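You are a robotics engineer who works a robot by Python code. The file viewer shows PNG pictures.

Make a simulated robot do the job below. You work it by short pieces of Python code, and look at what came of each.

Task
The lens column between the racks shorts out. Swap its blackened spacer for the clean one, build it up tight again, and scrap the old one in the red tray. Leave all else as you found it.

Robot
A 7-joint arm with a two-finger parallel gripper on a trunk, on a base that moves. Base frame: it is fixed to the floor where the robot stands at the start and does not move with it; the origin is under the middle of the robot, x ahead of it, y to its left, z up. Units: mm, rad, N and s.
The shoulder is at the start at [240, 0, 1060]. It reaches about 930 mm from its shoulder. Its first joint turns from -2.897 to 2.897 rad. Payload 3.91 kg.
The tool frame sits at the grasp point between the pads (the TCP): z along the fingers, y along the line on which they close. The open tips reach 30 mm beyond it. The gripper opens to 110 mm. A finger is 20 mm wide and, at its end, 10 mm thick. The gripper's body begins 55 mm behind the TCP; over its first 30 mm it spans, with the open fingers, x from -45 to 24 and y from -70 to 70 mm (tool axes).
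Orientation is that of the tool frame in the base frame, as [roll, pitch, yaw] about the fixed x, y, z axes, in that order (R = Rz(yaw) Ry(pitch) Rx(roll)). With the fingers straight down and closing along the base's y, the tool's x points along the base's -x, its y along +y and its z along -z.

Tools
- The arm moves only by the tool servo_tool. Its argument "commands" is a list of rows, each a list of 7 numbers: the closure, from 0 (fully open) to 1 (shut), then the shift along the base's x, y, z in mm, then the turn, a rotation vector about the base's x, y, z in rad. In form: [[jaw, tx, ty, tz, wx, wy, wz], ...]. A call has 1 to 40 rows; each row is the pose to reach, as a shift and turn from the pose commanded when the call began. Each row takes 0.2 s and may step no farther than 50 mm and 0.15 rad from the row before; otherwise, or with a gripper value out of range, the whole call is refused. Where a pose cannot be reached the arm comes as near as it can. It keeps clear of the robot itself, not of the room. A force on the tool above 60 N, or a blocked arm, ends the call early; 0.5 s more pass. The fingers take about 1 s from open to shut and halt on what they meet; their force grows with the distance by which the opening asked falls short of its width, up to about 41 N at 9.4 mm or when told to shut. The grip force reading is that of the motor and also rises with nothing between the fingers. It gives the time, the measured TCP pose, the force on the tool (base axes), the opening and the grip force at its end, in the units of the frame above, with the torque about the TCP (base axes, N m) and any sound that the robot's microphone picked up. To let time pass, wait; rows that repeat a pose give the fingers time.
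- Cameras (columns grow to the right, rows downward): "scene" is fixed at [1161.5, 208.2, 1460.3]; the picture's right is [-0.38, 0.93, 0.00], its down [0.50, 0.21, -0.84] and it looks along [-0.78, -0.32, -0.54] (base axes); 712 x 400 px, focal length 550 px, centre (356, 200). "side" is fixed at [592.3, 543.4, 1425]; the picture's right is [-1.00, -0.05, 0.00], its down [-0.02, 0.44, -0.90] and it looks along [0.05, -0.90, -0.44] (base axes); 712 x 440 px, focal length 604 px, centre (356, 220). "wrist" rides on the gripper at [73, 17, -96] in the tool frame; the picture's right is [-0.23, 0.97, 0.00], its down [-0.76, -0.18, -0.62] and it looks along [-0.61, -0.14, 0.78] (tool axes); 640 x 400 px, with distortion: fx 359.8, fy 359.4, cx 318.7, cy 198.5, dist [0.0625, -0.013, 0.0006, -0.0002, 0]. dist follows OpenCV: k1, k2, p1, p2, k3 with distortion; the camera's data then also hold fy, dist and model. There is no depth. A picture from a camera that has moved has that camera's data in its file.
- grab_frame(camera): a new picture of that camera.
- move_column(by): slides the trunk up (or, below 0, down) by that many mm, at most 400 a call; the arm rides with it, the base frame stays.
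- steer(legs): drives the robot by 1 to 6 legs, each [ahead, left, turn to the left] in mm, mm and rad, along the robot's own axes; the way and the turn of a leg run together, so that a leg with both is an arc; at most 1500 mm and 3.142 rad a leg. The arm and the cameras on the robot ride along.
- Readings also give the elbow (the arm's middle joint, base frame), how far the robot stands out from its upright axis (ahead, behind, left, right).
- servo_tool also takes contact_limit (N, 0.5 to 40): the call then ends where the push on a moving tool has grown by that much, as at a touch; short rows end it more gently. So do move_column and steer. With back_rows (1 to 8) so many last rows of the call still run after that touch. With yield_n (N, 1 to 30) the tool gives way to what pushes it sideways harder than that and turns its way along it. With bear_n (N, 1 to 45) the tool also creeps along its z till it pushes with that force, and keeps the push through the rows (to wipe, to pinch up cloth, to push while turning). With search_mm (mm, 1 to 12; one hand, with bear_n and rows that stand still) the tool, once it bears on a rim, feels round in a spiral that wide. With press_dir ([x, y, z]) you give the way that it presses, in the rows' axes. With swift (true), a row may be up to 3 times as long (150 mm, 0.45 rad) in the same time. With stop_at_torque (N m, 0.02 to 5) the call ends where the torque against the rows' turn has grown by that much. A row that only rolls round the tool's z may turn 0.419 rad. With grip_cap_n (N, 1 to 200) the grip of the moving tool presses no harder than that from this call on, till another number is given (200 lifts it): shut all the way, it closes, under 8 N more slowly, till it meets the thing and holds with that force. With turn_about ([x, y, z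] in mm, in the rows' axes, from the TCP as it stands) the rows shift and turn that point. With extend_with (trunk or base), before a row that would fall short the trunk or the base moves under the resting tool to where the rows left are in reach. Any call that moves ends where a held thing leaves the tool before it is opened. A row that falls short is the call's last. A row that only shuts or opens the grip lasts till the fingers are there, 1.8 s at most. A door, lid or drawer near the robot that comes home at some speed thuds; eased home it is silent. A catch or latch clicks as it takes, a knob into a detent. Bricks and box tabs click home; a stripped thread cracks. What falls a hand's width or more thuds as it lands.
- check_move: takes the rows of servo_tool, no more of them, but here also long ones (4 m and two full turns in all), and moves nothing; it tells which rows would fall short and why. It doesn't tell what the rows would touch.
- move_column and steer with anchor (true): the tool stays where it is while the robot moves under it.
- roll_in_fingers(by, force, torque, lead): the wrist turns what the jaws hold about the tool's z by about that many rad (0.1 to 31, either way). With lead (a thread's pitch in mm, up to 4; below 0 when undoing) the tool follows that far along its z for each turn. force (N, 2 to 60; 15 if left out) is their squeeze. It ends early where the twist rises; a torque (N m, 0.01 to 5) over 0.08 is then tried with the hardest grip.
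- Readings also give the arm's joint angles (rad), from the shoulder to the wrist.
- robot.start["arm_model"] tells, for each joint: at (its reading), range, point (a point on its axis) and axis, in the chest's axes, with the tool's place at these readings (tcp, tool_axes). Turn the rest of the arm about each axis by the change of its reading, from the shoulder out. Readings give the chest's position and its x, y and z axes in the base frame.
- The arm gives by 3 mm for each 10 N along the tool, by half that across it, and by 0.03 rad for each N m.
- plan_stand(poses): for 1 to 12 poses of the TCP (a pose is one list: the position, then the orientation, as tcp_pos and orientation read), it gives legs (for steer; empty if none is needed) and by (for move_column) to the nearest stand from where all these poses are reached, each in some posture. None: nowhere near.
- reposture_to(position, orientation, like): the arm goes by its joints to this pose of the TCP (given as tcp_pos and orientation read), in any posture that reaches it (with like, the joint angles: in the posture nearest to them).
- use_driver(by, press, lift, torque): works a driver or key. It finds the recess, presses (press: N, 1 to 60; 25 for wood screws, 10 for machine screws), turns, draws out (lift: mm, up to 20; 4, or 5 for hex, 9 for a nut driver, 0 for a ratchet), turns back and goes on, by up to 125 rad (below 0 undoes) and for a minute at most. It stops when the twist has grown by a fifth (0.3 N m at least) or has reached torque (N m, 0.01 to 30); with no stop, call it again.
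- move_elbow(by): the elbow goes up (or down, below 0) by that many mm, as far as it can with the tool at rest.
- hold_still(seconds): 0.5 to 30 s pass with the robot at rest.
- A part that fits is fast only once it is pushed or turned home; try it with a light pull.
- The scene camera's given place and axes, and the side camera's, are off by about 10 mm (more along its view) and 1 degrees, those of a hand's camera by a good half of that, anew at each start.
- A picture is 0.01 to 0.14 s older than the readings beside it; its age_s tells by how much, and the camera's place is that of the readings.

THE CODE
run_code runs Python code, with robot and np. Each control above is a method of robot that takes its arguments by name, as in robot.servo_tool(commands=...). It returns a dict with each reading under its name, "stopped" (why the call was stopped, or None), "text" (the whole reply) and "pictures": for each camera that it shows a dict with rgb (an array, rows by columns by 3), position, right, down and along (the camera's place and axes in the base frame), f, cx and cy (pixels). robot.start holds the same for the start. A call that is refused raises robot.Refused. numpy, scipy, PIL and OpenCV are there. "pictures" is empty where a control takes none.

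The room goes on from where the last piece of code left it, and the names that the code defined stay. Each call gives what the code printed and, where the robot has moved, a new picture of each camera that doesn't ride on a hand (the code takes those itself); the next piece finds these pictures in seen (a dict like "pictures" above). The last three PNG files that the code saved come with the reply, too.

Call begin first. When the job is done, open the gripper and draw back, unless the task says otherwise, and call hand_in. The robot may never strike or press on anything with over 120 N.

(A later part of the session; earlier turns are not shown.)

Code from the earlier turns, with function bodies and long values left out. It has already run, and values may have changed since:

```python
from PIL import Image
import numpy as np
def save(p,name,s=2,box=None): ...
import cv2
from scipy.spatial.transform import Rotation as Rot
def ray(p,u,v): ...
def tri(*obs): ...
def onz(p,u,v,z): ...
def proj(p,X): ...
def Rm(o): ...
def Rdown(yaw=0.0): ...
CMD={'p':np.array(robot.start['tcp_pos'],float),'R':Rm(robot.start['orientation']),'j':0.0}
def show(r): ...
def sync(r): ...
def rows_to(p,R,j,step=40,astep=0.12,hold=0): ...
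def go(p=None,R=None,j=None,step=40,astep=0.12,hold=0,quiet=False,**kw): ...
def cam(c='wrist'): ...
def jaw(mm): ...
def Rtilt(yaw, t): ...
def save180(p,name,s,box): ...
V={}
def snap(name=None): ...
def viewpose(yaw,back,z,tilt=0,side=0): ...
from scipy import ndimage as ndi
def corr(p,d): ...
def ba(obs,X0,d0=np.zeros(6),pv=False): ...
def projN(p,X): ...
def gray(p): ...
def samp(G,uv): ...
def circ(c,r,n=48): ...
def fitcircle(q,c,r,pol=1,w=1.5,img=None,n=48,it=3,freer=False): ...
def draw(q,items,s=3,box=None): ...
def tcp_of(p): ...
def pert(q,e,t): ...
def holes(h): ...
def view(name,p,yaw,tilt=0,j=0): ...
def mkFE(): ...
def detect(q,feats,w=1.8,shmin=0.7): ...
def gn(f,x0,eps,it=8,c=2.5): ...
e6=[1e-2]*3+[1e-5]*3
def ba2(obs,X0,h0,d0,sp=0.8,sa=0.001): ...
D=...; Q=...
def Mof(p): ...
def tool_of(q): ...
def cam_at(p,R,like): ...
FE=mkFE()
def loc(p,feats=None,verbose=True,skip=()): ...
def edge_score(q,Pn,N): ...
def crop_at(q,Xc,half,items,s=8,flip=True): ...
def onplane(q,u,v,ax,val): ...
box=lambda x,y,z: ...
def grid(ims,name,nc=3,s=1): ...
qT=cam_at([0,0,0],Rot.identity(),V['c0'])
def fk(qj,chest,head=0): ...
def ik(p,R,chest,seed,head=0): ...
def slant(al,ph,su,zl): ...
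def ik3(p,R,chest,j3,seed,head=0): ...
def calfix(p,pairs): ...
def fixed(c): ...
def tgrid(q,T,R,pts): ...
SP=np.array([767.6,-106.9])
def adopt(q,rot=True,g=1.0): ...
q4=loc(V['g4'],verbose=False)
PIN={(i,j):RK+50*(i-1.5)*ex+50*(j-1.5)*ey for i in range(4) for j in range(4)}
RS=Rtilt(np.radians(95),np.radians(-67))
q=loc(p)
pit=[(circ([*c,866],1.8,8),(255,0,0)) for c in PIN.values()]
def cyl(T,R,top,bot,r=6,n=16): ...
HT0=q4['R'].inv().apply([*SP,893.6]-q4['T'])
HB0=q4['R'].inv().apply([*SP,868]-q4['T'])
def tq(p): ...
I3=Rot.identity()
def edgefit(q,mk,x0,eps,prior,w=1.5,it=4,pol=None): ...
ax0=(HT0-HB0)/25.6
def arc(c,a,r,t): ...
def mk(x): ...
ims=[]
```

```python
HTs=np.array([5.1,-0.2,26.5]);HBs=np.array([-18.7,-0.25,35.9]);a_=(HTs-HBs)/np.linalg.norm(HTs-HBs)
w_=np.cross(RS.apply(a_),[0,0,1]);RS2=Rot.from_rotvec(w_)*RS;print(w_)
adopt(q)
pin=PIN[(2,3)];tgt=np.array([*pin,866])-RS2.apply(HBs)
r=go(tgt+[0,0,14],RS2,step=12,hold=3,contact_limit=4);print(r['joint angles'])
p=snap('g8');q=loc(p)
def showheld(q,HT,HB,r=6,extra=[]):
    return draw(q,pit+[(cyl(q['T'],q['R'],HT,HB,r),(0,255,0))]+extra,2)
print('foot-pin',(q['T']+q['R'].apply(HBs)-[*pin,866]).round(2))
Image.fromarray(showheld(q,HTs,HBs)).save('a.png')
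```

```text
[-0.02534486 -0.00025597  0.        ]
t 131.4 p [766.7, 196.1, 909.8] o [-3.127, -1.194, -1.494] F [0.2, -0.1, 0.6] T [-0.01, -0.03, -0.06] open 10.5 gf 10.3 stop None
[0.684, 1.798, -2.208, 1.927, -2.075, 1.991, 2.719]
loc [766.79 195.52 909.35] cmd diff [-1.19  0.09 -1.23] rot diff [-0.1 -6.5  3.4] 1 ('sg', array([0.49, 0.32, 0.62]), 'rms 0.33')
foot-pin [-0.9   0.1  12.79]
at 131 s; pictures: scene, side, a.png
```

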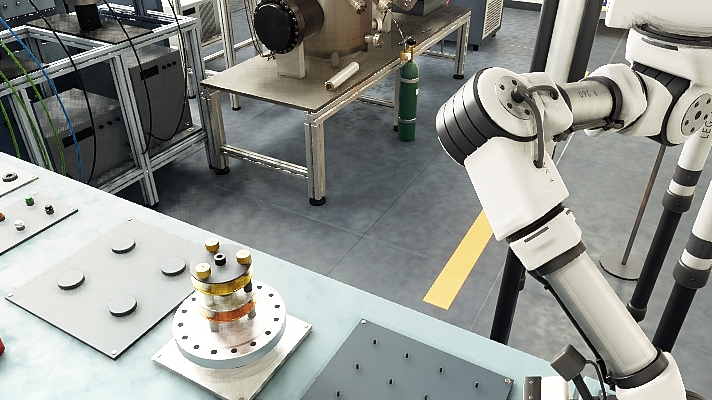

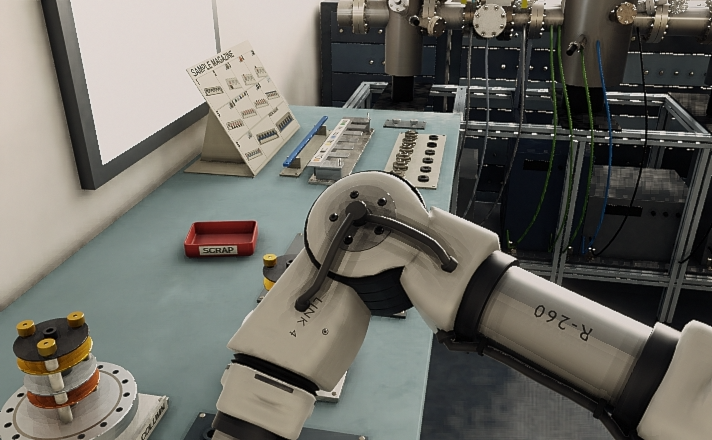

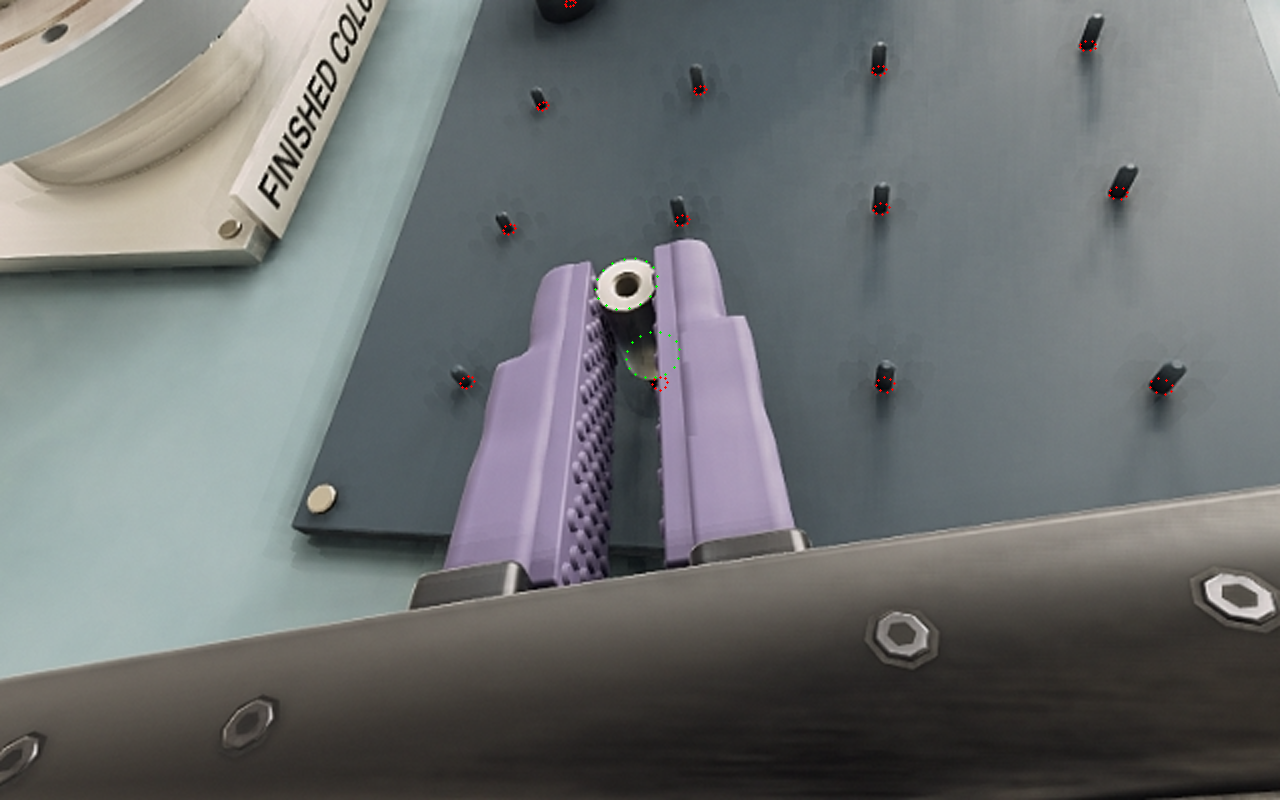

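```python
def fingermask(p,extra=4):
    o=max(p['open'],0)/2;m=np.zeros((400,640),np.uint8)
    for s in(1,-1):
        for B in(box([-11,11],[s*(o-.5),s*(o+11)],[-50,31]),box([-11,11],[s*(o-.5),s*(o+17)],[-50,1])):
            cv2.fillConvexPoly(m,cv2.convexHull(projN(qT,B).round().astype(np.int32)),1)
    cv2.fillConvexPoly(m,np.array([[0,333],[640,238],[640,400],[0,400]],np.int32),1)
    if p['open']<25 and p.get('held',True):
        cv2.fillConvexPoly(m,cv2.convexHull(projN(qT,box([-20,13],[-o-1,o+1],[15,42])).round().astype(np.int32)),1)
    return cv2.dilate(m,np.ones((extra,extra),np.uint8))
RP=1.8;ZR=866.0
def pinpts(c,campos):
    d=campos[:2]-c;a0=np.arctan2(d[1],d[0]);t=a0+np.radians([-75,-50,-25,0,25,50,75])
    N=np.c_[np.cos(t),np.sin(t),0*t];Pn=np.r_[c,ZR]+RP*N;Ps=[Pn];Ns=[N]
    for s in(1,-1):
        n=np.array([np.cos(a0+s*np.pi/2),np.sin(a0+s*np.pi/2),0]);Ps.append([np.r_[c,ZR+z]+RP*n for z in(1,2.5,4)]);Ns.append([n]*3)
    return np.vstack(Ps),np.vstack(Ns)
USED=set([(3,0)])
def loc2(p,verbose=True,skip=(),extraF={}):
    q0=corr(p,D);t=tool_of(q0)[0];q=q0;m=fingermask(p);G=gray(p);F={k:v for k,v in FE.items() if k not in skip};F.update(extraF)
    def vis(q,Pn):
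        if (((Pn-q['position'])@q['along'])<20).any(): return False
        uv=projN(q,Pn).round().astype(int)
        return (uv[:,0]>3).all() and (uv[:,0]<636).all() and (uv[:,1]>3).all() and (uv[:,1]<396).all() and not m[uv[:,1],uv[:,0]].any()
    e=np.zeros(6)
    for w_ in(2.6,1.6,1.2):
        o=detect(q,{k:v for k,v in F.items() if vis(q,circ(v[0],v[1],8))},w_)
        ks=list(o);Xs=np.array([F[k][0] for k in ks]).reshape(-1,3);uv=np.array([o[k] for k in ks]).reshape(-1,2);ww=np.array([0.15 if k[0] in 'hH' else 0.3 for k in ks]).reshape(-1,1)
        EP=np.zeros((0,3));EN=np.zeros((0,2));ET=np.zeros((0,2));npin=0
        for k,c in PIN.items():
            if k in USED or np.linalg.norm(np.r_[c,ZR]-q['position'])>260: continue
            Pn,N=pinpts(c,q['position'])
            if not vis(q,Pn): continue
            a=projN(q,Pn);nn=projN(q,Pn+.1*N)-a;nn/=np.linalg.norm(nn,axis=1)[:,None]
            tt=np.linspace(-w_*1.3,w_*1.3,21);S=samp(G,(a[:,None]+tt[None,:,None]*nn[:,None]).reshape(-1,2)).reshape(len(a),-1)
            g=ndi.gaussian_filter1d(S,1.2,axis=1,order=1,mode='nearest')/(tt[1]-tt[0]);i=g.argmax(1);ok=(i>0)&(i<20)&(g.max(1)>5)
            if ok.sum()>=7: EP=np.r_[EP,Pn[ok]];EN=np.r_[EN,nn[ok]];ET=np.r_[ET,(a+tt[i][:,None]*nn)[ok]];npin+=1
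        if not o and not npin: sg=np.ones(6)*.8;res=np.zeros(1);break
        def f(e):
            qq=pert(q0,e,t);return np.r_[((projN(qq,Xs)-uv)/ww).ravel() if len(Xs) else [],((projN(qq,EP)-ET)*EN).sum(1)/1.0 if npin else [],e/np.r_[[0.8]*3,[0.001]*3]]
        e,res,sg=gn(f,e,np.array(e6),it=3,c=1.5);q=pert(q0,e,t)
    q['T'],q['R']=tool_of(q);q['n']=len(o)+npin;q['sg']=sg
    if verbose: print('loc',q['T'].round(2),'dcmd',(q['T']-CMD['p']).round(2),'drot',((q['R']*CMD['R'].inv()).as_rotvec()*1000).round(1),'n',len(o),npin,'sg',sg[:3].round(2),'rms %.2f'%res.std())
    return q
q=loc2(V['g7']);q=loc2(V['g8'])
print('foot-pin',(q['T']+q['R'].apply(HBs)-[*pin,866]).round(2))
ims=[]
for ij in[(3,3),(3,2),(2,2),(1,3),(0,3),(1,2),(0,2),(1,1)]:
    c=PIN[ij];qq=dict(q);qq['rgb']=np.clip(qq['rgb']*1.8,0,255).astype(np.uint8)
    ims.append(crop_at(qq,[*c,871],14,[(pinpts(c,q['position'])[0],(255,0,0))],12,False))
grid(ims,'a.png',4)
```

```text
loc [771.01 192.76 960.07] dcmd [ 3.03 -2.67 49.49] drot [27.1  3.9 -4.3] n 2 4 sg [0.17 0.18 0.27] rms 0.36
loc [766.4  195.42 908.92] dcmd [-1.57 -0.01 -1.66] drot [-0.  -6.7  3.4] n 1 11 sg [0.1  0.1  0.16] rms 0.46
foot-pin [-1.28 -0.   12.36]
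at 131 s; pictures: a.png
```

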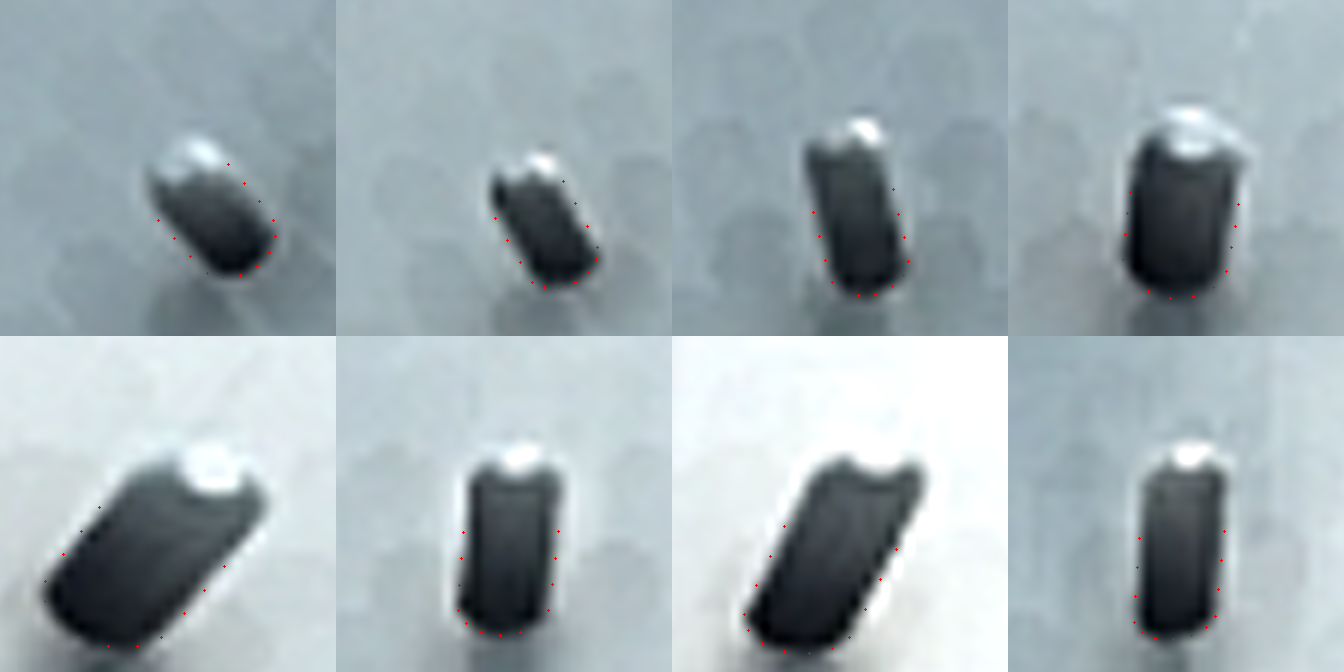

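```python
def foot_err(q,HB,xy): return np.r_[xy,0]-(q['T']+q['R'].apply(HB))*[1,1,0]
for k in range(3):
    e=foot_err(q,HBs,pin)
    if np.linalg.norm(e)<0.3: break
    go(CMD['p']+e,hold=3,quiet=True);q=loc2(snap());print('foot',(q['T']+q['R'].apply(HBs)-[*pin,866]).round(2))
zf=(q['T']+q['R'].apply(HBs))[2]-866
r=go(CMD['p']-[0,0,zf-5],step=1,hold=2,contact_limit=2.5)
q=loc2(snap('g9'));print('foot',(q['T']+q['R'].apply(HBs)-[*pin,866]).round(2))
Image.fromarray(draw(q,[(cyl(q['T'],q['R'],HTs,HBs),(0,255,0))],7,(270,105,370,225))).save('a.png')
```

```text
loc [767.78 195.85 909.34] dcmd [-1.47  0.42 -1.24] drot [ 1.6 -6.6  3. ] n 1 10 sg [0.1  0.11 0.16] rms 0.38
foot [ 0.09  0.47 12.73]
loc [768.04 194.81 909.25] dcmd [-1.12 -0.15 -1.33] drot [ 1.5 -7.2  3.3] n 1 9 sg [0.11 0.11 0.17] rms 0.42
foot [ 0.37 -0.57 12.65]
loc [767.72 195.85 909.31] dcmd [-1.07  0.32 -1.28] drot [ 1.1 -7.3  3.4] n 1 10 sg [0.1  0.11 0.16] rms 0.36
foot [ 0.06  0.46 12.72]
clock: 136.6
tcp_pos: [769.0, 197.9, 904.3]
orientation: [-3.127, -1.195, -1.494]
contact_force: [-0.1, 0.8, 0.7]
mean force: [-0.18, -0.04, 2.26]
ft_torque: [0.01, 0.03, 0.02]
opening: 10.5
gripper_force: 9.9
joint angles: [0.674, 1.785, -2.217, 1.913, -2.08, 1.99, 2.723]
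elbow: [607.2, 144.1, 1202.8]
joints allow a turn about the tool's z of: [0.175, -5.76]
trunk travel left (down, up): [-662.0, 20.0]
robot x, y, heading: [70.7, 346.8, -0.006]
stands out: [749.0, 340.0, 340.0, 340.0]
chest position: [210.6, 346.1, 1147.5]
chest axes: [[1.0, -0.0058, 0.0], [0.0058, 1.0, 0.0], [0.0, 0.0, 1.0]]
stopped in row 10: the force on the tool changed by as much as was asked; the commanded pose now lies on the row's line, as far along as the tool got
loc [767.77 196.98 902.69] dcmd [-1.23 -0.92 -1.61] drot [-0.7  0.3 -0.1] n 1 10 sg [0.1  0.1  0.15] rms 0.47
foot [0.09 1.55 6.14]
at 137 s; pictures: scene, side, a.png
```

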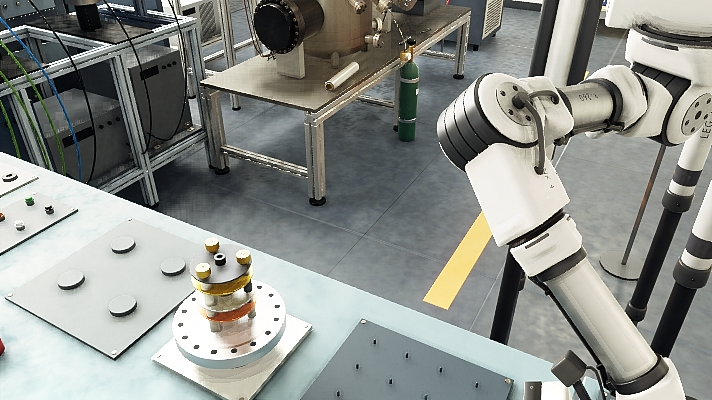

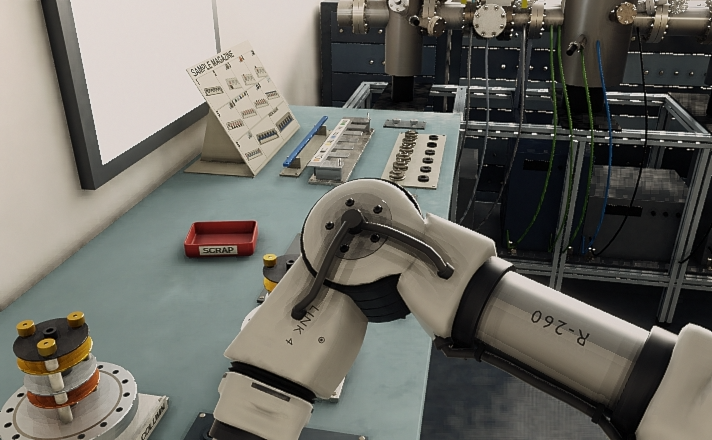

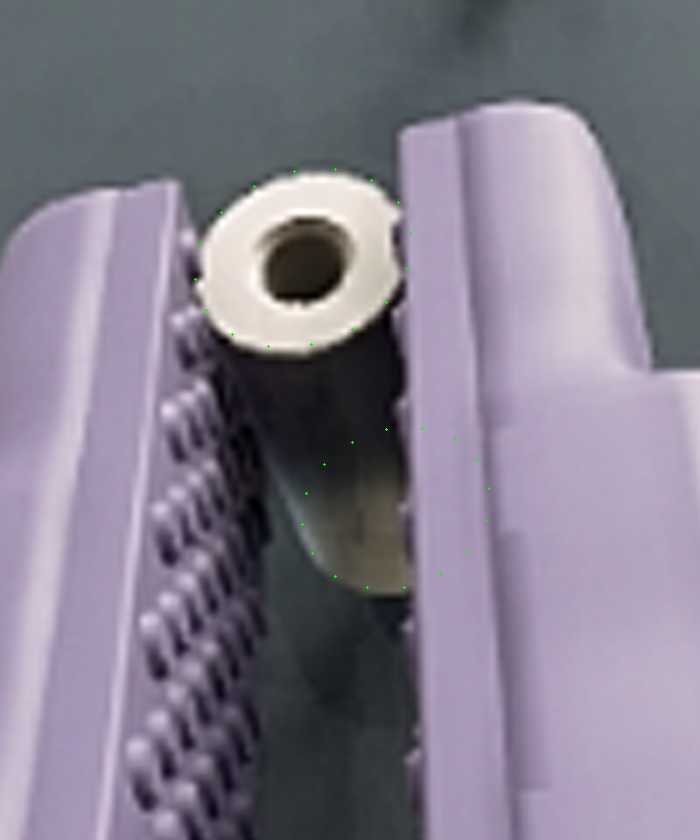

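```python
adopt(q)
go(CMD['p']+[0,-0.9,0.5],hold=3,quiet=True);q=loc2(snap());print('foot',(q['T']+q['R'].apply(HBs)-[*pin,866]).round(2))
r=go(CMD['p']-[0,0,4],step=0.8,hold=2,contact_limit=2.5)
q=loc2(snap('g9'));print('foot',(q['T']+q['R'].apply(HBs)-[*pin,866]).round(2))
Image.fromarray(draw(q,[(cyl(q['T'],q['R'],HTs,HBs),(0,255,0))],7,(270,105,370,225))).save('a.png')
```

```text
loc [767.79 196.94 902.69] dcmd [ 0.02  0.86 -0.5 ] drot [ 0.1  0.  -0.3] n 1 10 sg [0.1  0.1  0.15] rms 0.48
foot [0.1  1.51 6.14]
clock: 138.8
tcp_pos: [769.2, 196.6, 901.4]
orientation: [-3.127, -1.195, -1.494]
contact_force: [-0.3, -0.1, 0.0]
ft_torque: [-0.03, -0.03, -0.01]
opening: 10.5
gripper_force: 9.9
joint angles: [0.675, 1.785, -2.218, 1.911, -2.082, 1.988, 2.721]
elbow: [608.1, 144.3, 1201.0]
joints allow a turn about the tool's z of: [0.175, -5.76]
trunk travel left (down, up): [-662.0, 20.0]
robot x, y, heading: [70.7, 346.8, -0.006]
stands out: [750.0, 340.0, 340.0, 340.0]
chest position: [210.6, 346.1, 1147.5]
chest axes: [[1.0, -0.0058, 0.0], [0.0058, 1.0, 0.0], [0.0, 0.0, 1.0]]
stopped in row 4: the force on the tool changed by as much as was asked; the commanded pose now lies on the row's line, as far along as the tool got
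loc [767.99 195.69 902.46] dcmd [-1.21 -0.91  1.06] drot [-0.3 -0.5  0.3] n 1 10 sg [0.09 0.1  0.14] rms 0.41
foot [0.34 0.27 5.9 ]
at 139 s; pictures: scene, side, a.png
```

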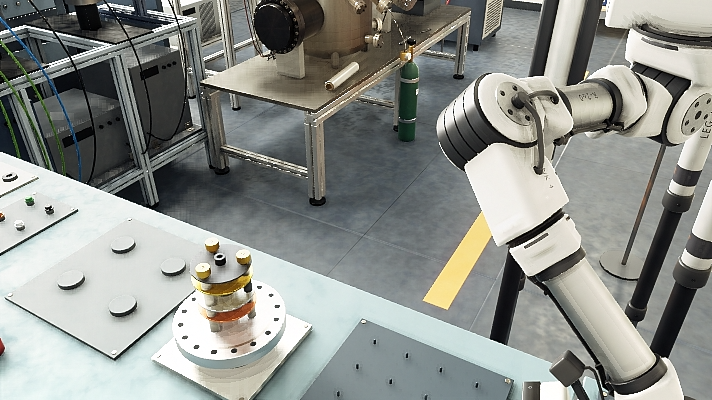

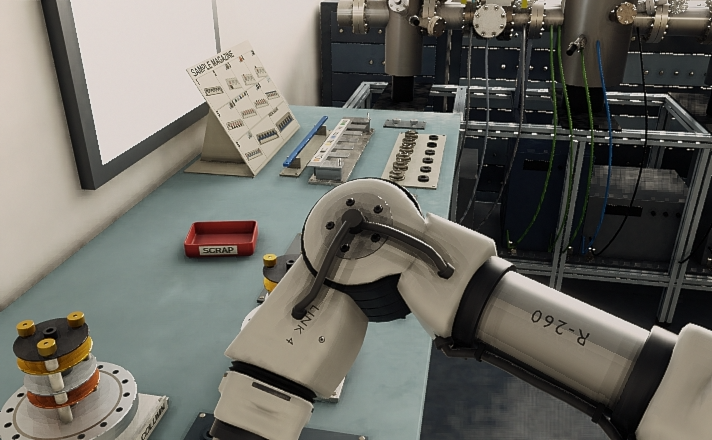

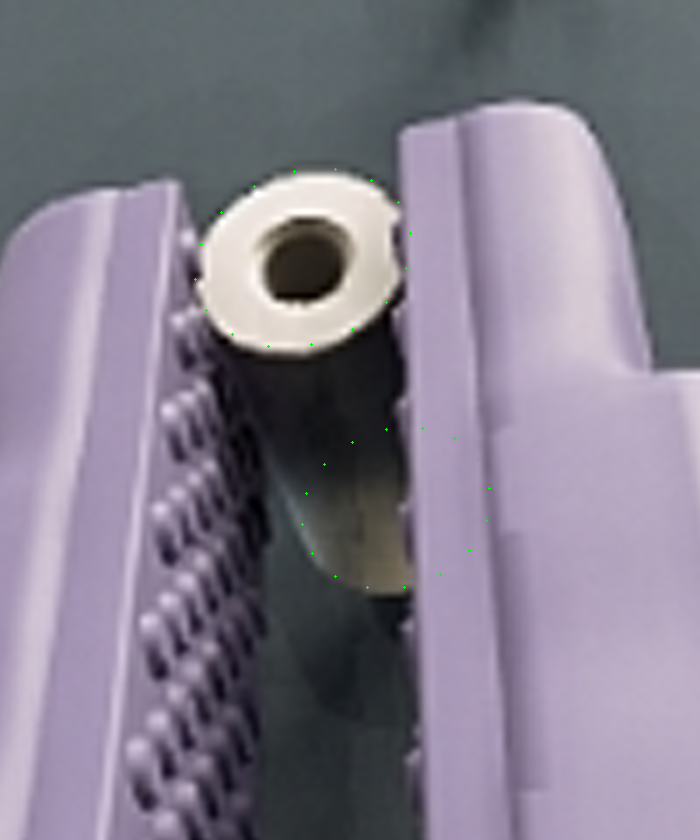

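```python
adopt(q)
r=go(CMD['p']-[0,0,4.5],step=1,hold=4,contact_limit=4)
q=loc2(snap('g9'));print('foot',(q['T']+q['R'].apply(HBs)-[*pin,866]).round(2))
print(robot.hold_still(seconds=1)['text'][:250])
Image.fromarray(draw(q,[(cyl(q['T'],q['R'],HTs,HBs),(0,255,0))],7,(270,105,370,225))).save('a.png')
```

```text
clock: 140.2
tcp_pos: [769.0, 196.8, 901.1]
orientation: [-3.129, -1.196, -1.49]
contact_force: [0.3, -0.3, -0.4]
ft_torque: [0.02, -0.02, -0.01]
opening: 10.5
gripper_force: 10.4
joint angles: [0.674, 1.784, -2.22, 1.911, -2.082, 1.99, 2.723]
elbow: [606.3, 143.5, 1200.7]
joints allow a turn about the tool's z of: [0.175, -5.76]
trunk travel left (down, up): [-662.0, 20.0]
robot x, y, heading: [70.7, 346.9, -0.006]
stands out: [749.0, 340.0, 340.0, 340.0]
chest position: [210.6, 346.2, 1147.5]
chest axes: [[1.0, -0.0056, 0.0], [0.0056, 1.0, 0.0], [0.0, 0.0, 1.0]]
stopped in row 5: the force on the tool changed by as much as was asked; the commanded pose now lies on the row's line, as far along as the tool got
loc [767.62 196.09 902.21] dcmd [-1.38 -0.71  1.11] drot [-2.8 -0.7 -1.2] n 1 10 sg [0.1  0.1  0.15] rms 0.45
foot [-0.02  0.56  5.74]
clock: 141.2
tcp_pos: [769.1, 196.6, 901.1]
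orientation: [-3.129, -1.201, -1.493]
contact_force: [0.0, 0.6, -0.3]
mean force: [0.07, 0.13, -0.19]
ft_torque: [0.03, 0.01, 0.03]
opening: 10.5
gripper_force: 10.3
joint angles: [0.674, 1.784, -2.22, 1.91
at 141 s; pictures: scene, side, a.png
```

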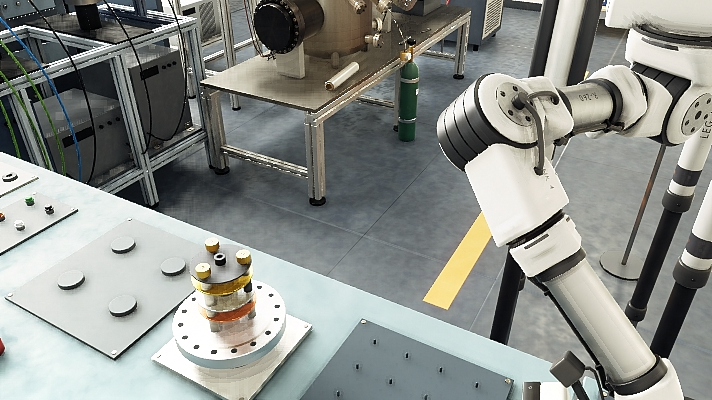

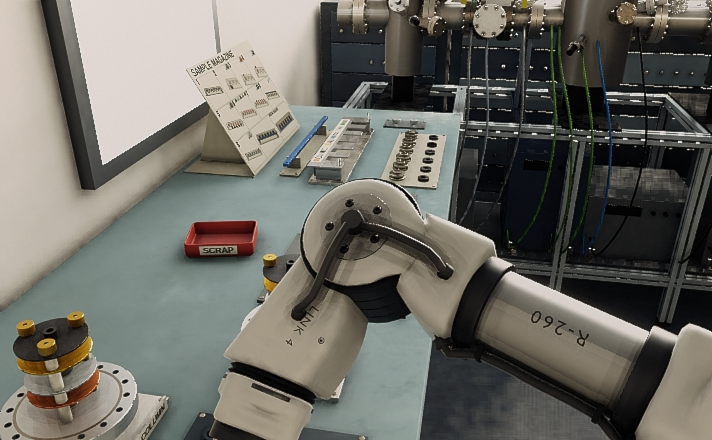

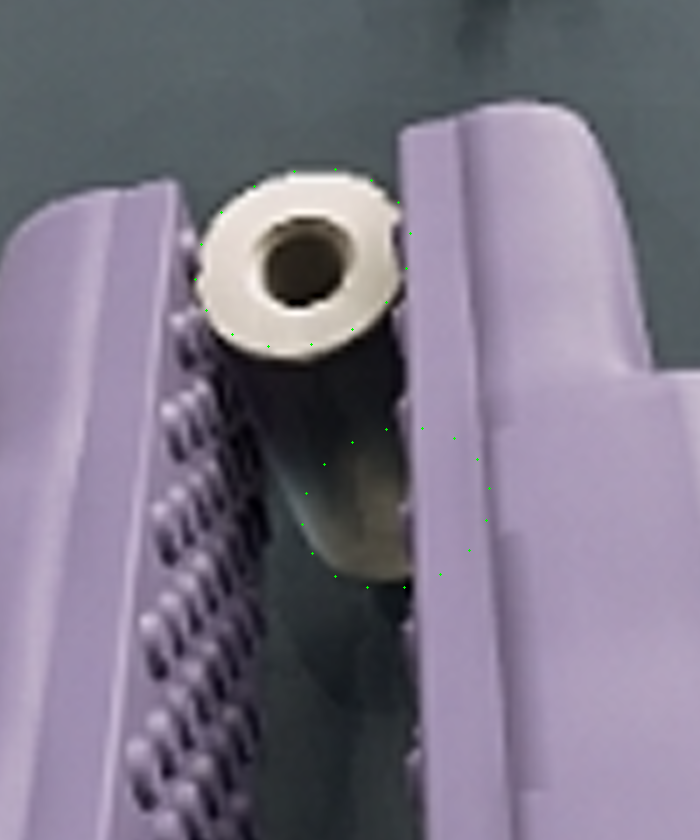

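```python
x,sg,sh,pts=edgefit(tq(V['g9']),mk,np.r_[HTs,-0.05],[.01,.01,.01,1e-4],np.array([1,0.3,1,0.15]),w=3.5);a_=Rot.from_euler('y',x[3]).apply(ax0);hb=x[:3]-25.6*a_
print(x.round(3),sh,hb.round(2),'foot',(q['T']+q['R'].apply(hb)-[*pin,866]).round(2),'axis',q['R'].apply(a_).round(3))
ims=[];q8=loc2(V['g8'],False);V['d4']['open']=110;V['w1']['open']=110;V['w5']['open']=110
for qq,ij in[(q8,(2,2)),(q8,(3,3)),(q8,(1,3)),(q8,(0,3)),(loc2(V['g7'],False),(2,1)),(Q['w1'],(2,3)),(Q['w5'],(2,3)),(Q['d4'],(2,2))]:
    c=PIN[ij];qq=dict(qq);qq['rgb']=np.clip(qq['rgb']*1.8,0,255).astype(np.uint8)
    ims.append(crop_at(qq,[*c,871],14,[(pinpts(c,qq['position'])[0],(255,0,0)),(np.array([[*c,866+z] for z in(0,2,4,6,8,10,12)]),(0,200,0))],14,False))
grid(ims,'a.png',4)
```

```text
[ 5.0870e+00 -3.0600e-01  2.5891e+01  2.3000e-02] 0.8571428571428571 [-18.26  -0.36  36.39] foot [ 0.14 -0.04  5.97] axis [-0.012  0.05   0.999]
at 141 s; pictures: a.png
```

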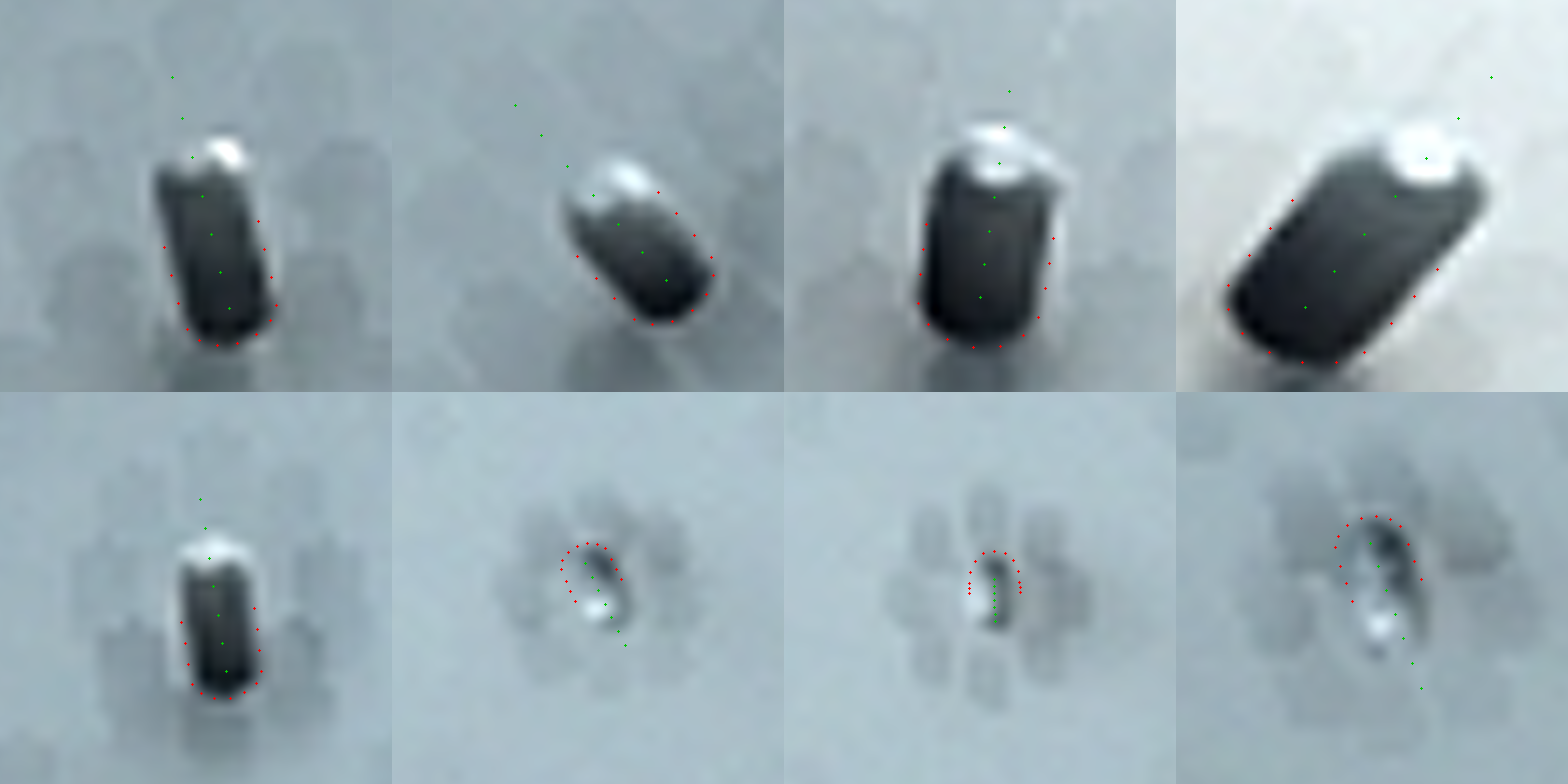

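```python
pe=np.cross(ax0,[0,1,0])
def mk2(x): return mk(np.r_[HT0-x[0]*ax0+x[1]*pe+[0,x[2],0],x[3]])
ims=[]
for n in('g5','g7','g9'):
    x,sg,sh,pts=edgefit(tq(V[n]),mk2,np.array([5.*(n!='g5'),0.3*np.sign(-pe[2]),0,0]),[.01,.01,.01,1e-4],np.array([3,0.03,0.3,0.15]),w=3.5)
    ht=HT0-x[0]*ax0+x[1]*pe+[0,x[2],0];a_=Rot.from_euler('y',x[3]).apply(ax0);hb=ht-25.6*a_
    print(n,x.round(3),round(sh,2),ht.round(2),hb.round(2),'foot',(q['T']+q['R'].apply(hb)-[*pin,866]).round(2),'axis',q['R'].apply(a_).round(3))
    ims.append(draw(tq(V[n]),[(pts,(0,255,0))],8,(280,105,350,205)))
grid(ims,'a.png')
```

```text
g5 [ 0.219 -0.303 -0.224 -0.001] 0.93 [11.27 -0.21 22.04] [-12.32  -0.27  31.96] foot [-0.17  1.9  13.11] axis [-0.009  0.025  1.   ]
g7 [ 5.873 -0.292  0.053 -0.015] 0.88 [ 6.07  0.05 24.25] [-17.66  -0.    33.84] foot [-0.42  2.07  7.45] axis [-0.008  0.012  1.   ]
g9 [ 5.957 -0.295 -0.046  0.032] 0.8 [ 5.99 -0.05 24.28] [-17.27  -0.1   34.98] foot [-0.21  0.88  7.41] axis [-0.012  0.058  0.998]
at 141 s; pictures: a.png
```

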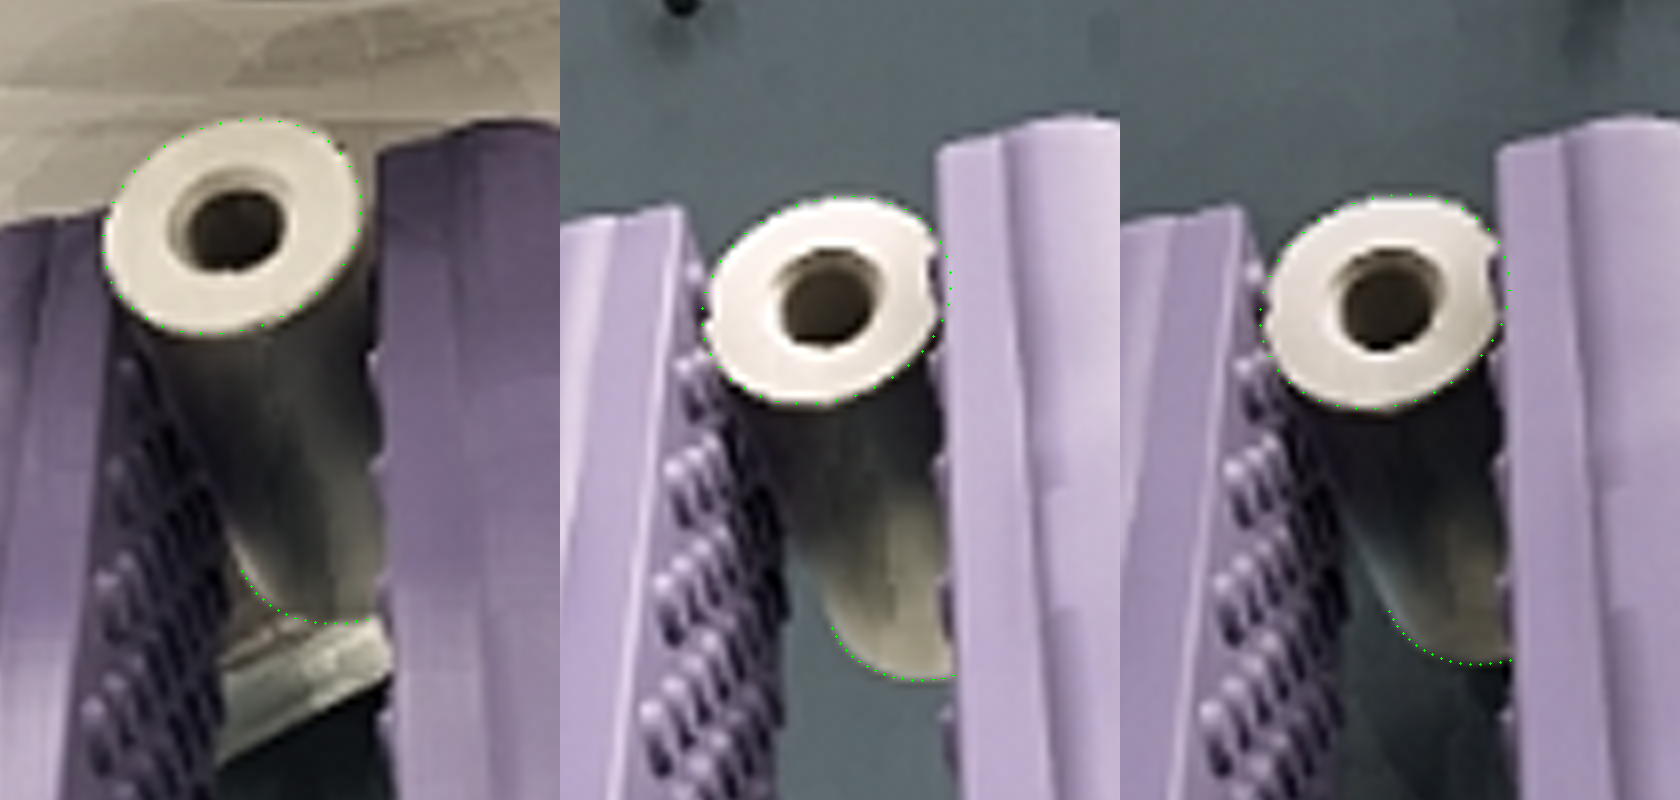

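```python
HTs,HBs=ht,hb;adopt(q)
w_=np.cross(q['R'].apply(a_),[0,0,1]);RS3=Rot.from_rotvec(w_)*q['R']
tgt=np.array([*pin,866])-RS3.apply(HBs)
go(CMD['p']+[0,0,3],step=2,hold=1,quiet=True)
go(tgt+[0,0,11],RS3,astep=0.02,hold=3,quiet=True);q=loc2(snap());print('foot',(q['T']+q['R'].apply(HBs)-[*pin,866]).round(2),q['R'].apply(a_).round(3))
Image.fromarray(draw(q,[(cyl(q['T'],q['R'],HTs,HBs),(0,255,0)),(pinpts(pin,q['position'])[0],(255,0,0))],7,(270,105,370,225))).save('a.png')
```

```text
loc [768.29 193.66 906.86] dcmd [ 0.09  0.18 -0.45] drot [ 1.9  3.7 -1.4] n 1 10 sg [0.1  0.09 0.15] rms 0.37
foot [-0.05  0.23 10.5 ] [ 0.004 -0.002  1.   ]
at 143 s; pictures: scene, side, a.png
```

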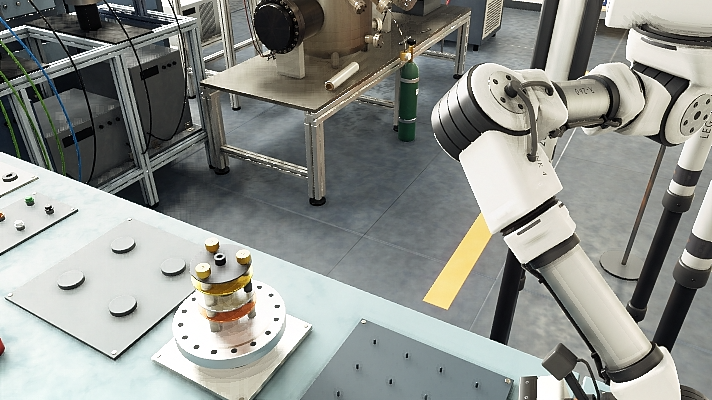

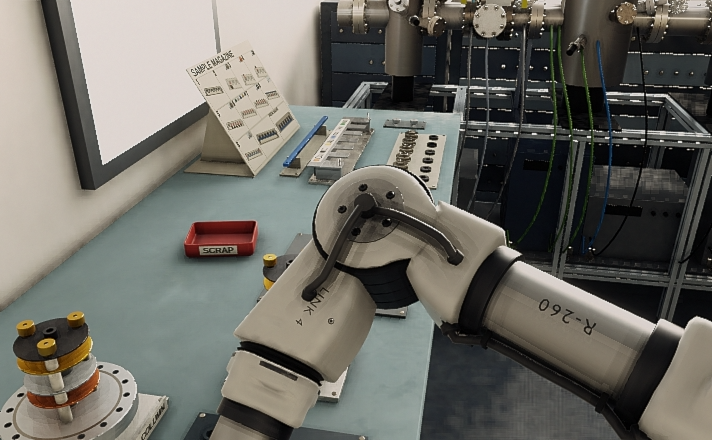

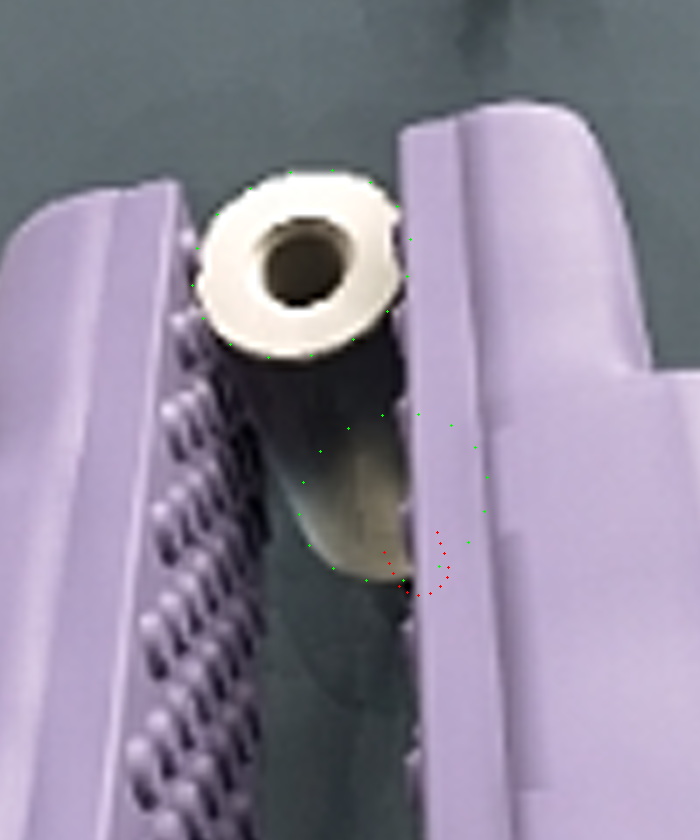

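```python
def foot(q,HB,xy,z0): return q['T']+q['R'].apply(HB)-[*xy,z0]
bias=np.array([0,-0.3,0])
for k in range(5):
    f=foot(q,HBs,pin,866)
    if f[2]<1.8: break
    d=-(f-bias)*[0.6,0.6,0]*(f[2]>5);d[2]=-min(2.5,f[2]-1)
    r=go(CMD['p']+d,step=1,hold=3,contact_limit=3.5,quiet=True);q=loc2(snap('g9'),False);print('foot',foot(q,HBs,pin,866).round(2),r['contact_force'])
    if r['stopped']: adopt(q);break
Image.fromarray(draw(q,[(cyl(q['T'],q['R'],HTs,HBs),(0,255,0)),(pinpts(pin,q['position'])[0],(255,0,0))],7,(270,105,370,225))).save('a.png')
```

```text
foot [ 0.05 -0.06  7.2 ] [0.4, -0.5, -0.1]
foot [0.71 0.12 5.17] [-0.2, 0.2, -0.6]
foot [ 0.35 -0.82  2.53] [-1.4, 0.7, 0.2]
foot [ 0.28 -0.77  1.57] [-0.3, 0.5, 0.0]
at 149 s; pictures: scene, side, a.png
```

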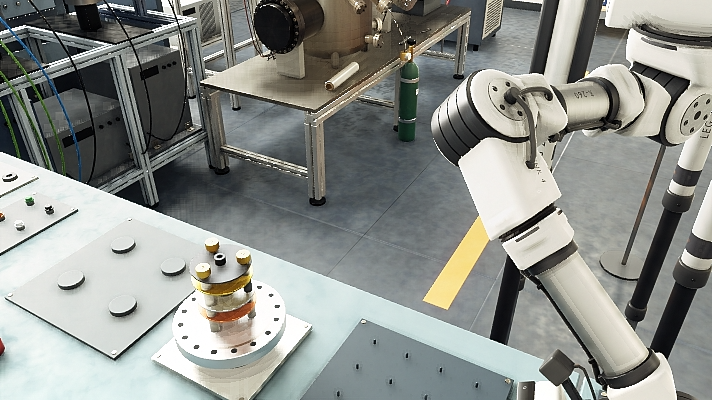

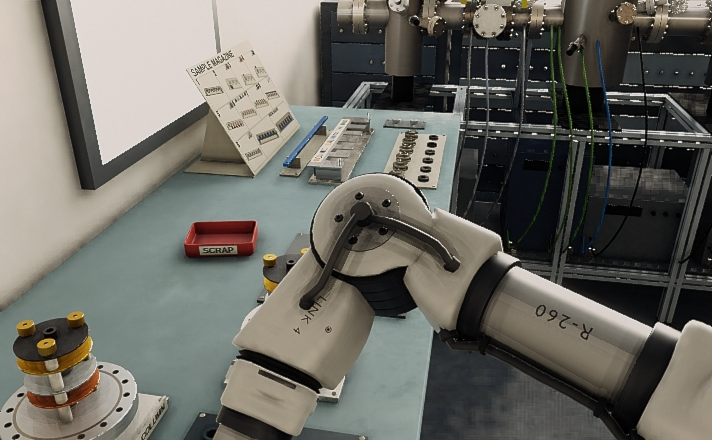

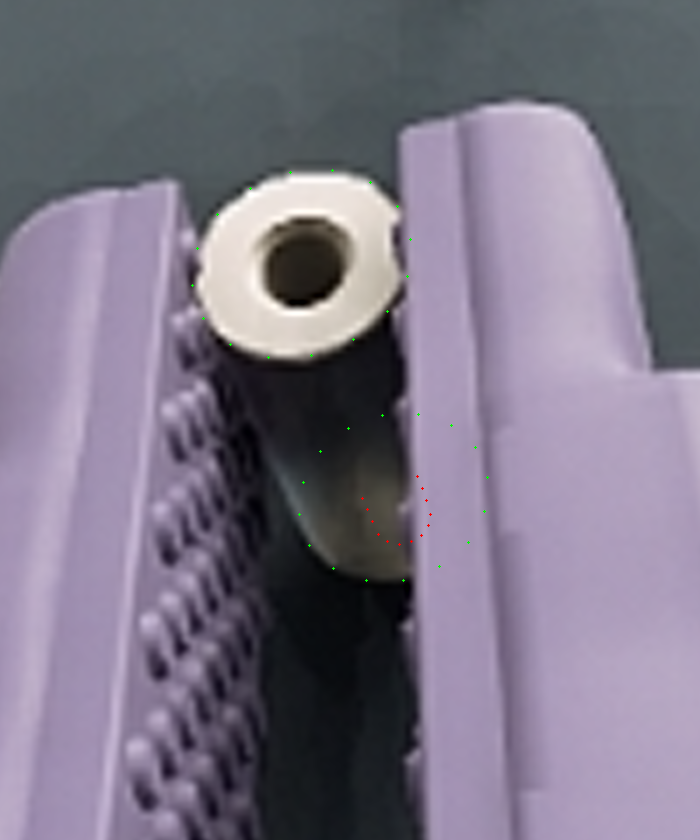

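```python
r=go(CMD['p']+[0,0,-1.5],step=0.7,hold=3,contact_limit=3.5);q=loc2(snap(),False);print('foot',foot(q,HBs,pin,866).round(2));adopt(q)
r=go(j=jaw(26),hold=5,grip_cap_n=20)
USED.add((2,3));q=loc2(snap('g10'))
zt=CMD['R'].apply([0,0,1])
r=go(CMD['p']-30*zt+[0,0,10],step=8,hold=1)
p=snap('g11');q=loc2(p);save(p,'a.png',2)
r=go(CMD['p']+[0,0,110],step=25)
```

```text
t 150.0 p [770.1, 192.7, 896.1] o [3.128, -1.14, -1.467] F [-0.6, 0.3, 1.0] T [-0.02, 0.01, -0.01] open 10.5 gf 9.9 stop None
foot [ 0.3  -0.75 -0.18]
t 151.8 p [770.1, 192.7, 896.1] o [3.128, -1.14, -1.467] F [-0.3, -0.6, 0.5] T [-0.01, -0.02, 0.02] open 25.6 gf 0.0 stop None
loc [768.69 192.75 896.12] dcmd [ 0.02  0.01 -0.  ] drot [ 0.   0.  -0.1] n 1 9 sg [0.09 0.09 0.14] rms 0.51
t 153.2 p [766.8, 221.0, 918.9] o [3.129, -1.139, -1.47] F [-0.7, -0.1, 0.0] T [0.0, -0.01, 0.02] open 25.6 gf 0.1 stop None
loc [766.19 220.22 918.84] dcmd [-0.11  0.32  0.17] drot [0.2 0.1 0.6] n 1 7 sg [0.13 0.15 0.22] rms 0.51
t 154.7 p [766.0, 220.6, 1028.9] o [3.128, -1.136, -1.469] F [1.0, 0.1, -0.2] T [0.0, 0.04, 0.0] open 25.6 gf 0.1 stop None
at 155 s; pictures: scene, side, a.png
```

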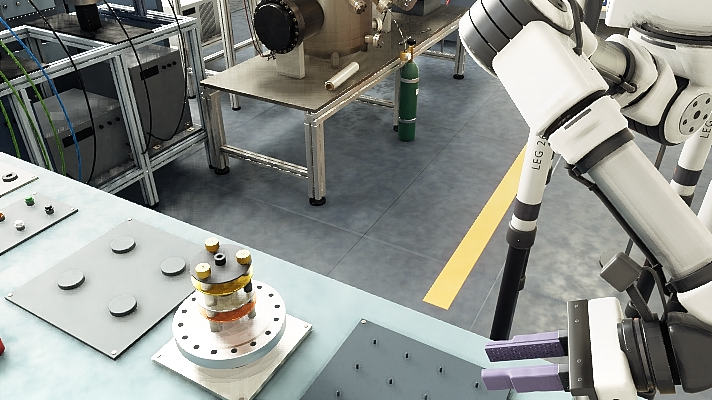

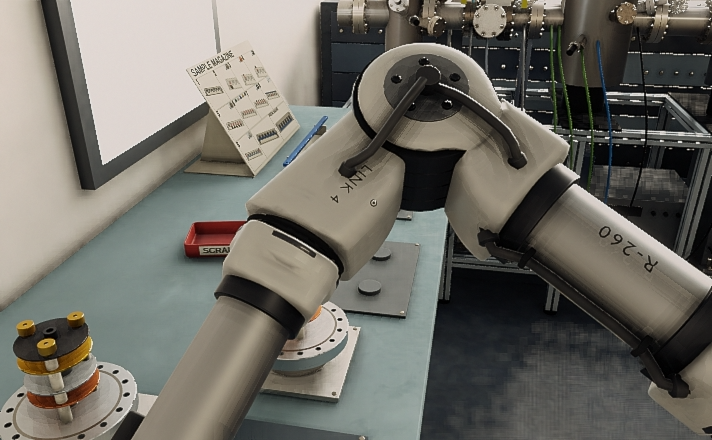

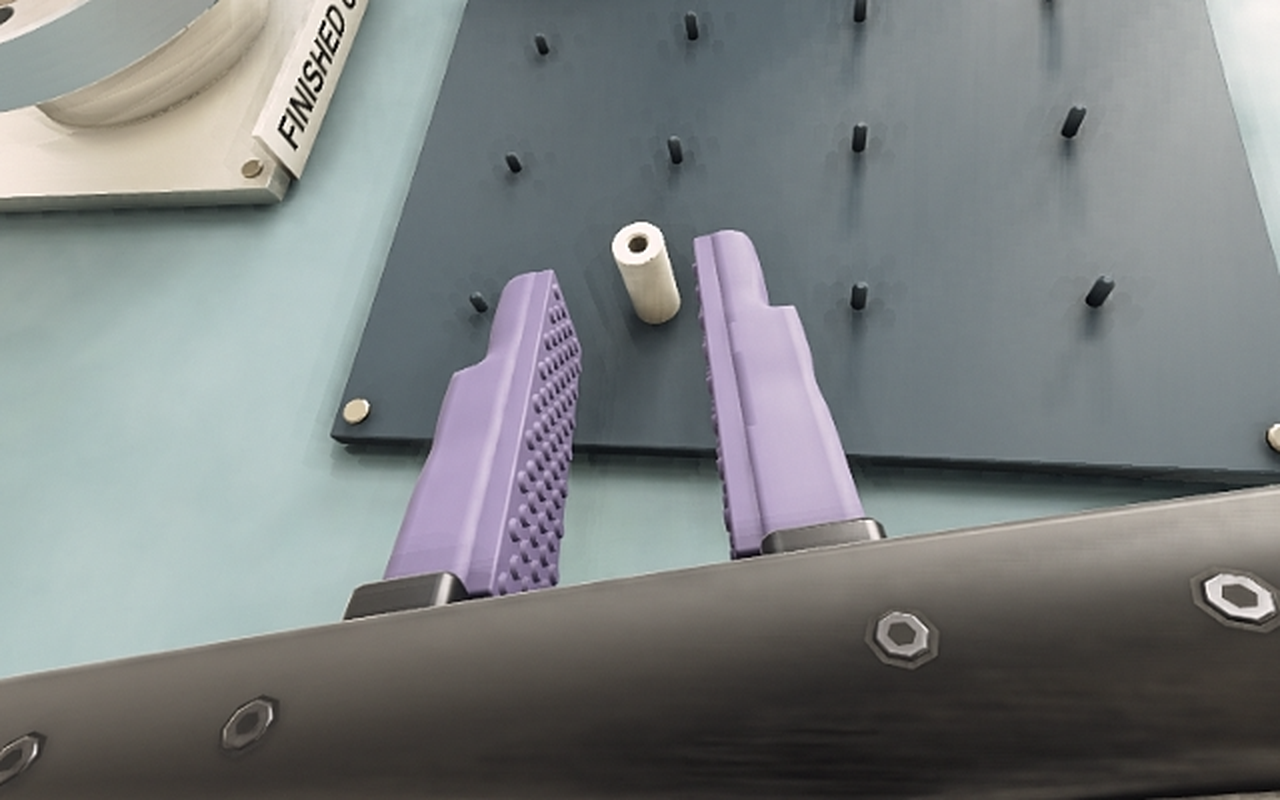

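```python
def mk3(x):
    d=q['position'][:2]-x[:2];a0=np.arctan2(d[1],d[0]);t=np.linspace(0,2*np.pi,36,endpoint=False);t2=a0+np.radians(np.linspace(-70,70,14))
    N1=np.c_[np.cos(t),np.sin(t),0*t];N2=np.c_[np.cos(t2),np.sin(t2),0*t2]
    return np.r_[[x[0],x[1],866+x[2]]+x[3]*N1,[x[0],x[1],866]+x[3]*N2],np.r_[N1,N2]
x,sg,sh,pts=edgefit(q,mk3,np.r_[pin,25.6,6],[.01]*4,np.array([1,1,2,.5]),w=3);print(x.round(2),pin,sg.round(2),sh)
go([720,230,1140],Rtilt(np.radians(115),np.radians(-30)),j=jaw(30))
go([700,250,1150],Rdown(np.radians(150)))
go([660,250,1150],Rdown(np.radians(-130)))
r=go([660,250,1150],Rdown(np.radians(-90)))
r=robot.steer(legs=[[-20,-415,0]]);print(r['text']);sync(r)
```

```text
[770.67 168.3   25.59   6.02] [770.4735439  169.02408534] [0.05 0.1  0.15 0.04] 0.9
t 156.4 p [720.1, 231.3, 1138.5] o [-3.132, -0.522, -1.136] F [0.3, 0.1, 0.0] T [-0.02, 0.03, 0.02] open 29.9 gf 0.0 stop None
t 158.3 p [698.6, 251.2, 1150.3] o [-3.141, -0.003, -0.523] F [-0.1, 0.7, 0.3] T [0.04, -0.01, -0.02] open 29.9 gf 0.1 stop None
t 161.1 p [661.2, 250.2, 1150.3] o [-3.141, -0.001, 0.871] F [-0.9, -0.5, -0.8] T [0.0, 0.0, -0.01] open 29.9 gf 0.0 stop None
t 162.6 p [660.7, 250.2, 1149.4] o [3.141, 0.001, 1.569] F [0.0, 0.7, -0.7] T [0.0, 0.02, 0.0] open 29.9 gf 0.0 stop None
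clock: 166.6
tcp_pos: [639.0, -164.2, 1149.1]
orientation: [3.141, 0.001, 1.567]
contact_force: [0.2, -1.2, 0.5]
ft_torque: [-0.02, 0.01, -0.04]
opening: 29.9
gripper_force: 0.0
joint angles: [1.382, 1.834, -1.117, 2.11, -1.101, 1.805, -0.726]
elbow: [382.6, -401.0, 1256.9]
trunk travel left (down, up): [-662.0, 20.0]
robot x, y, heading: [49.9, -68.4, -0.007]
stands out: [645.0, 340.0, 340.0, 404.0]
chest position: [189.4, -68.7, 1147.3]
chest axes: [[1.0, -0.0058, 0.0], [0.0058, 1.0, 0.0002], [0.0, -0.0002, 1.0]]
at 167 s; pictures: scene, side
```

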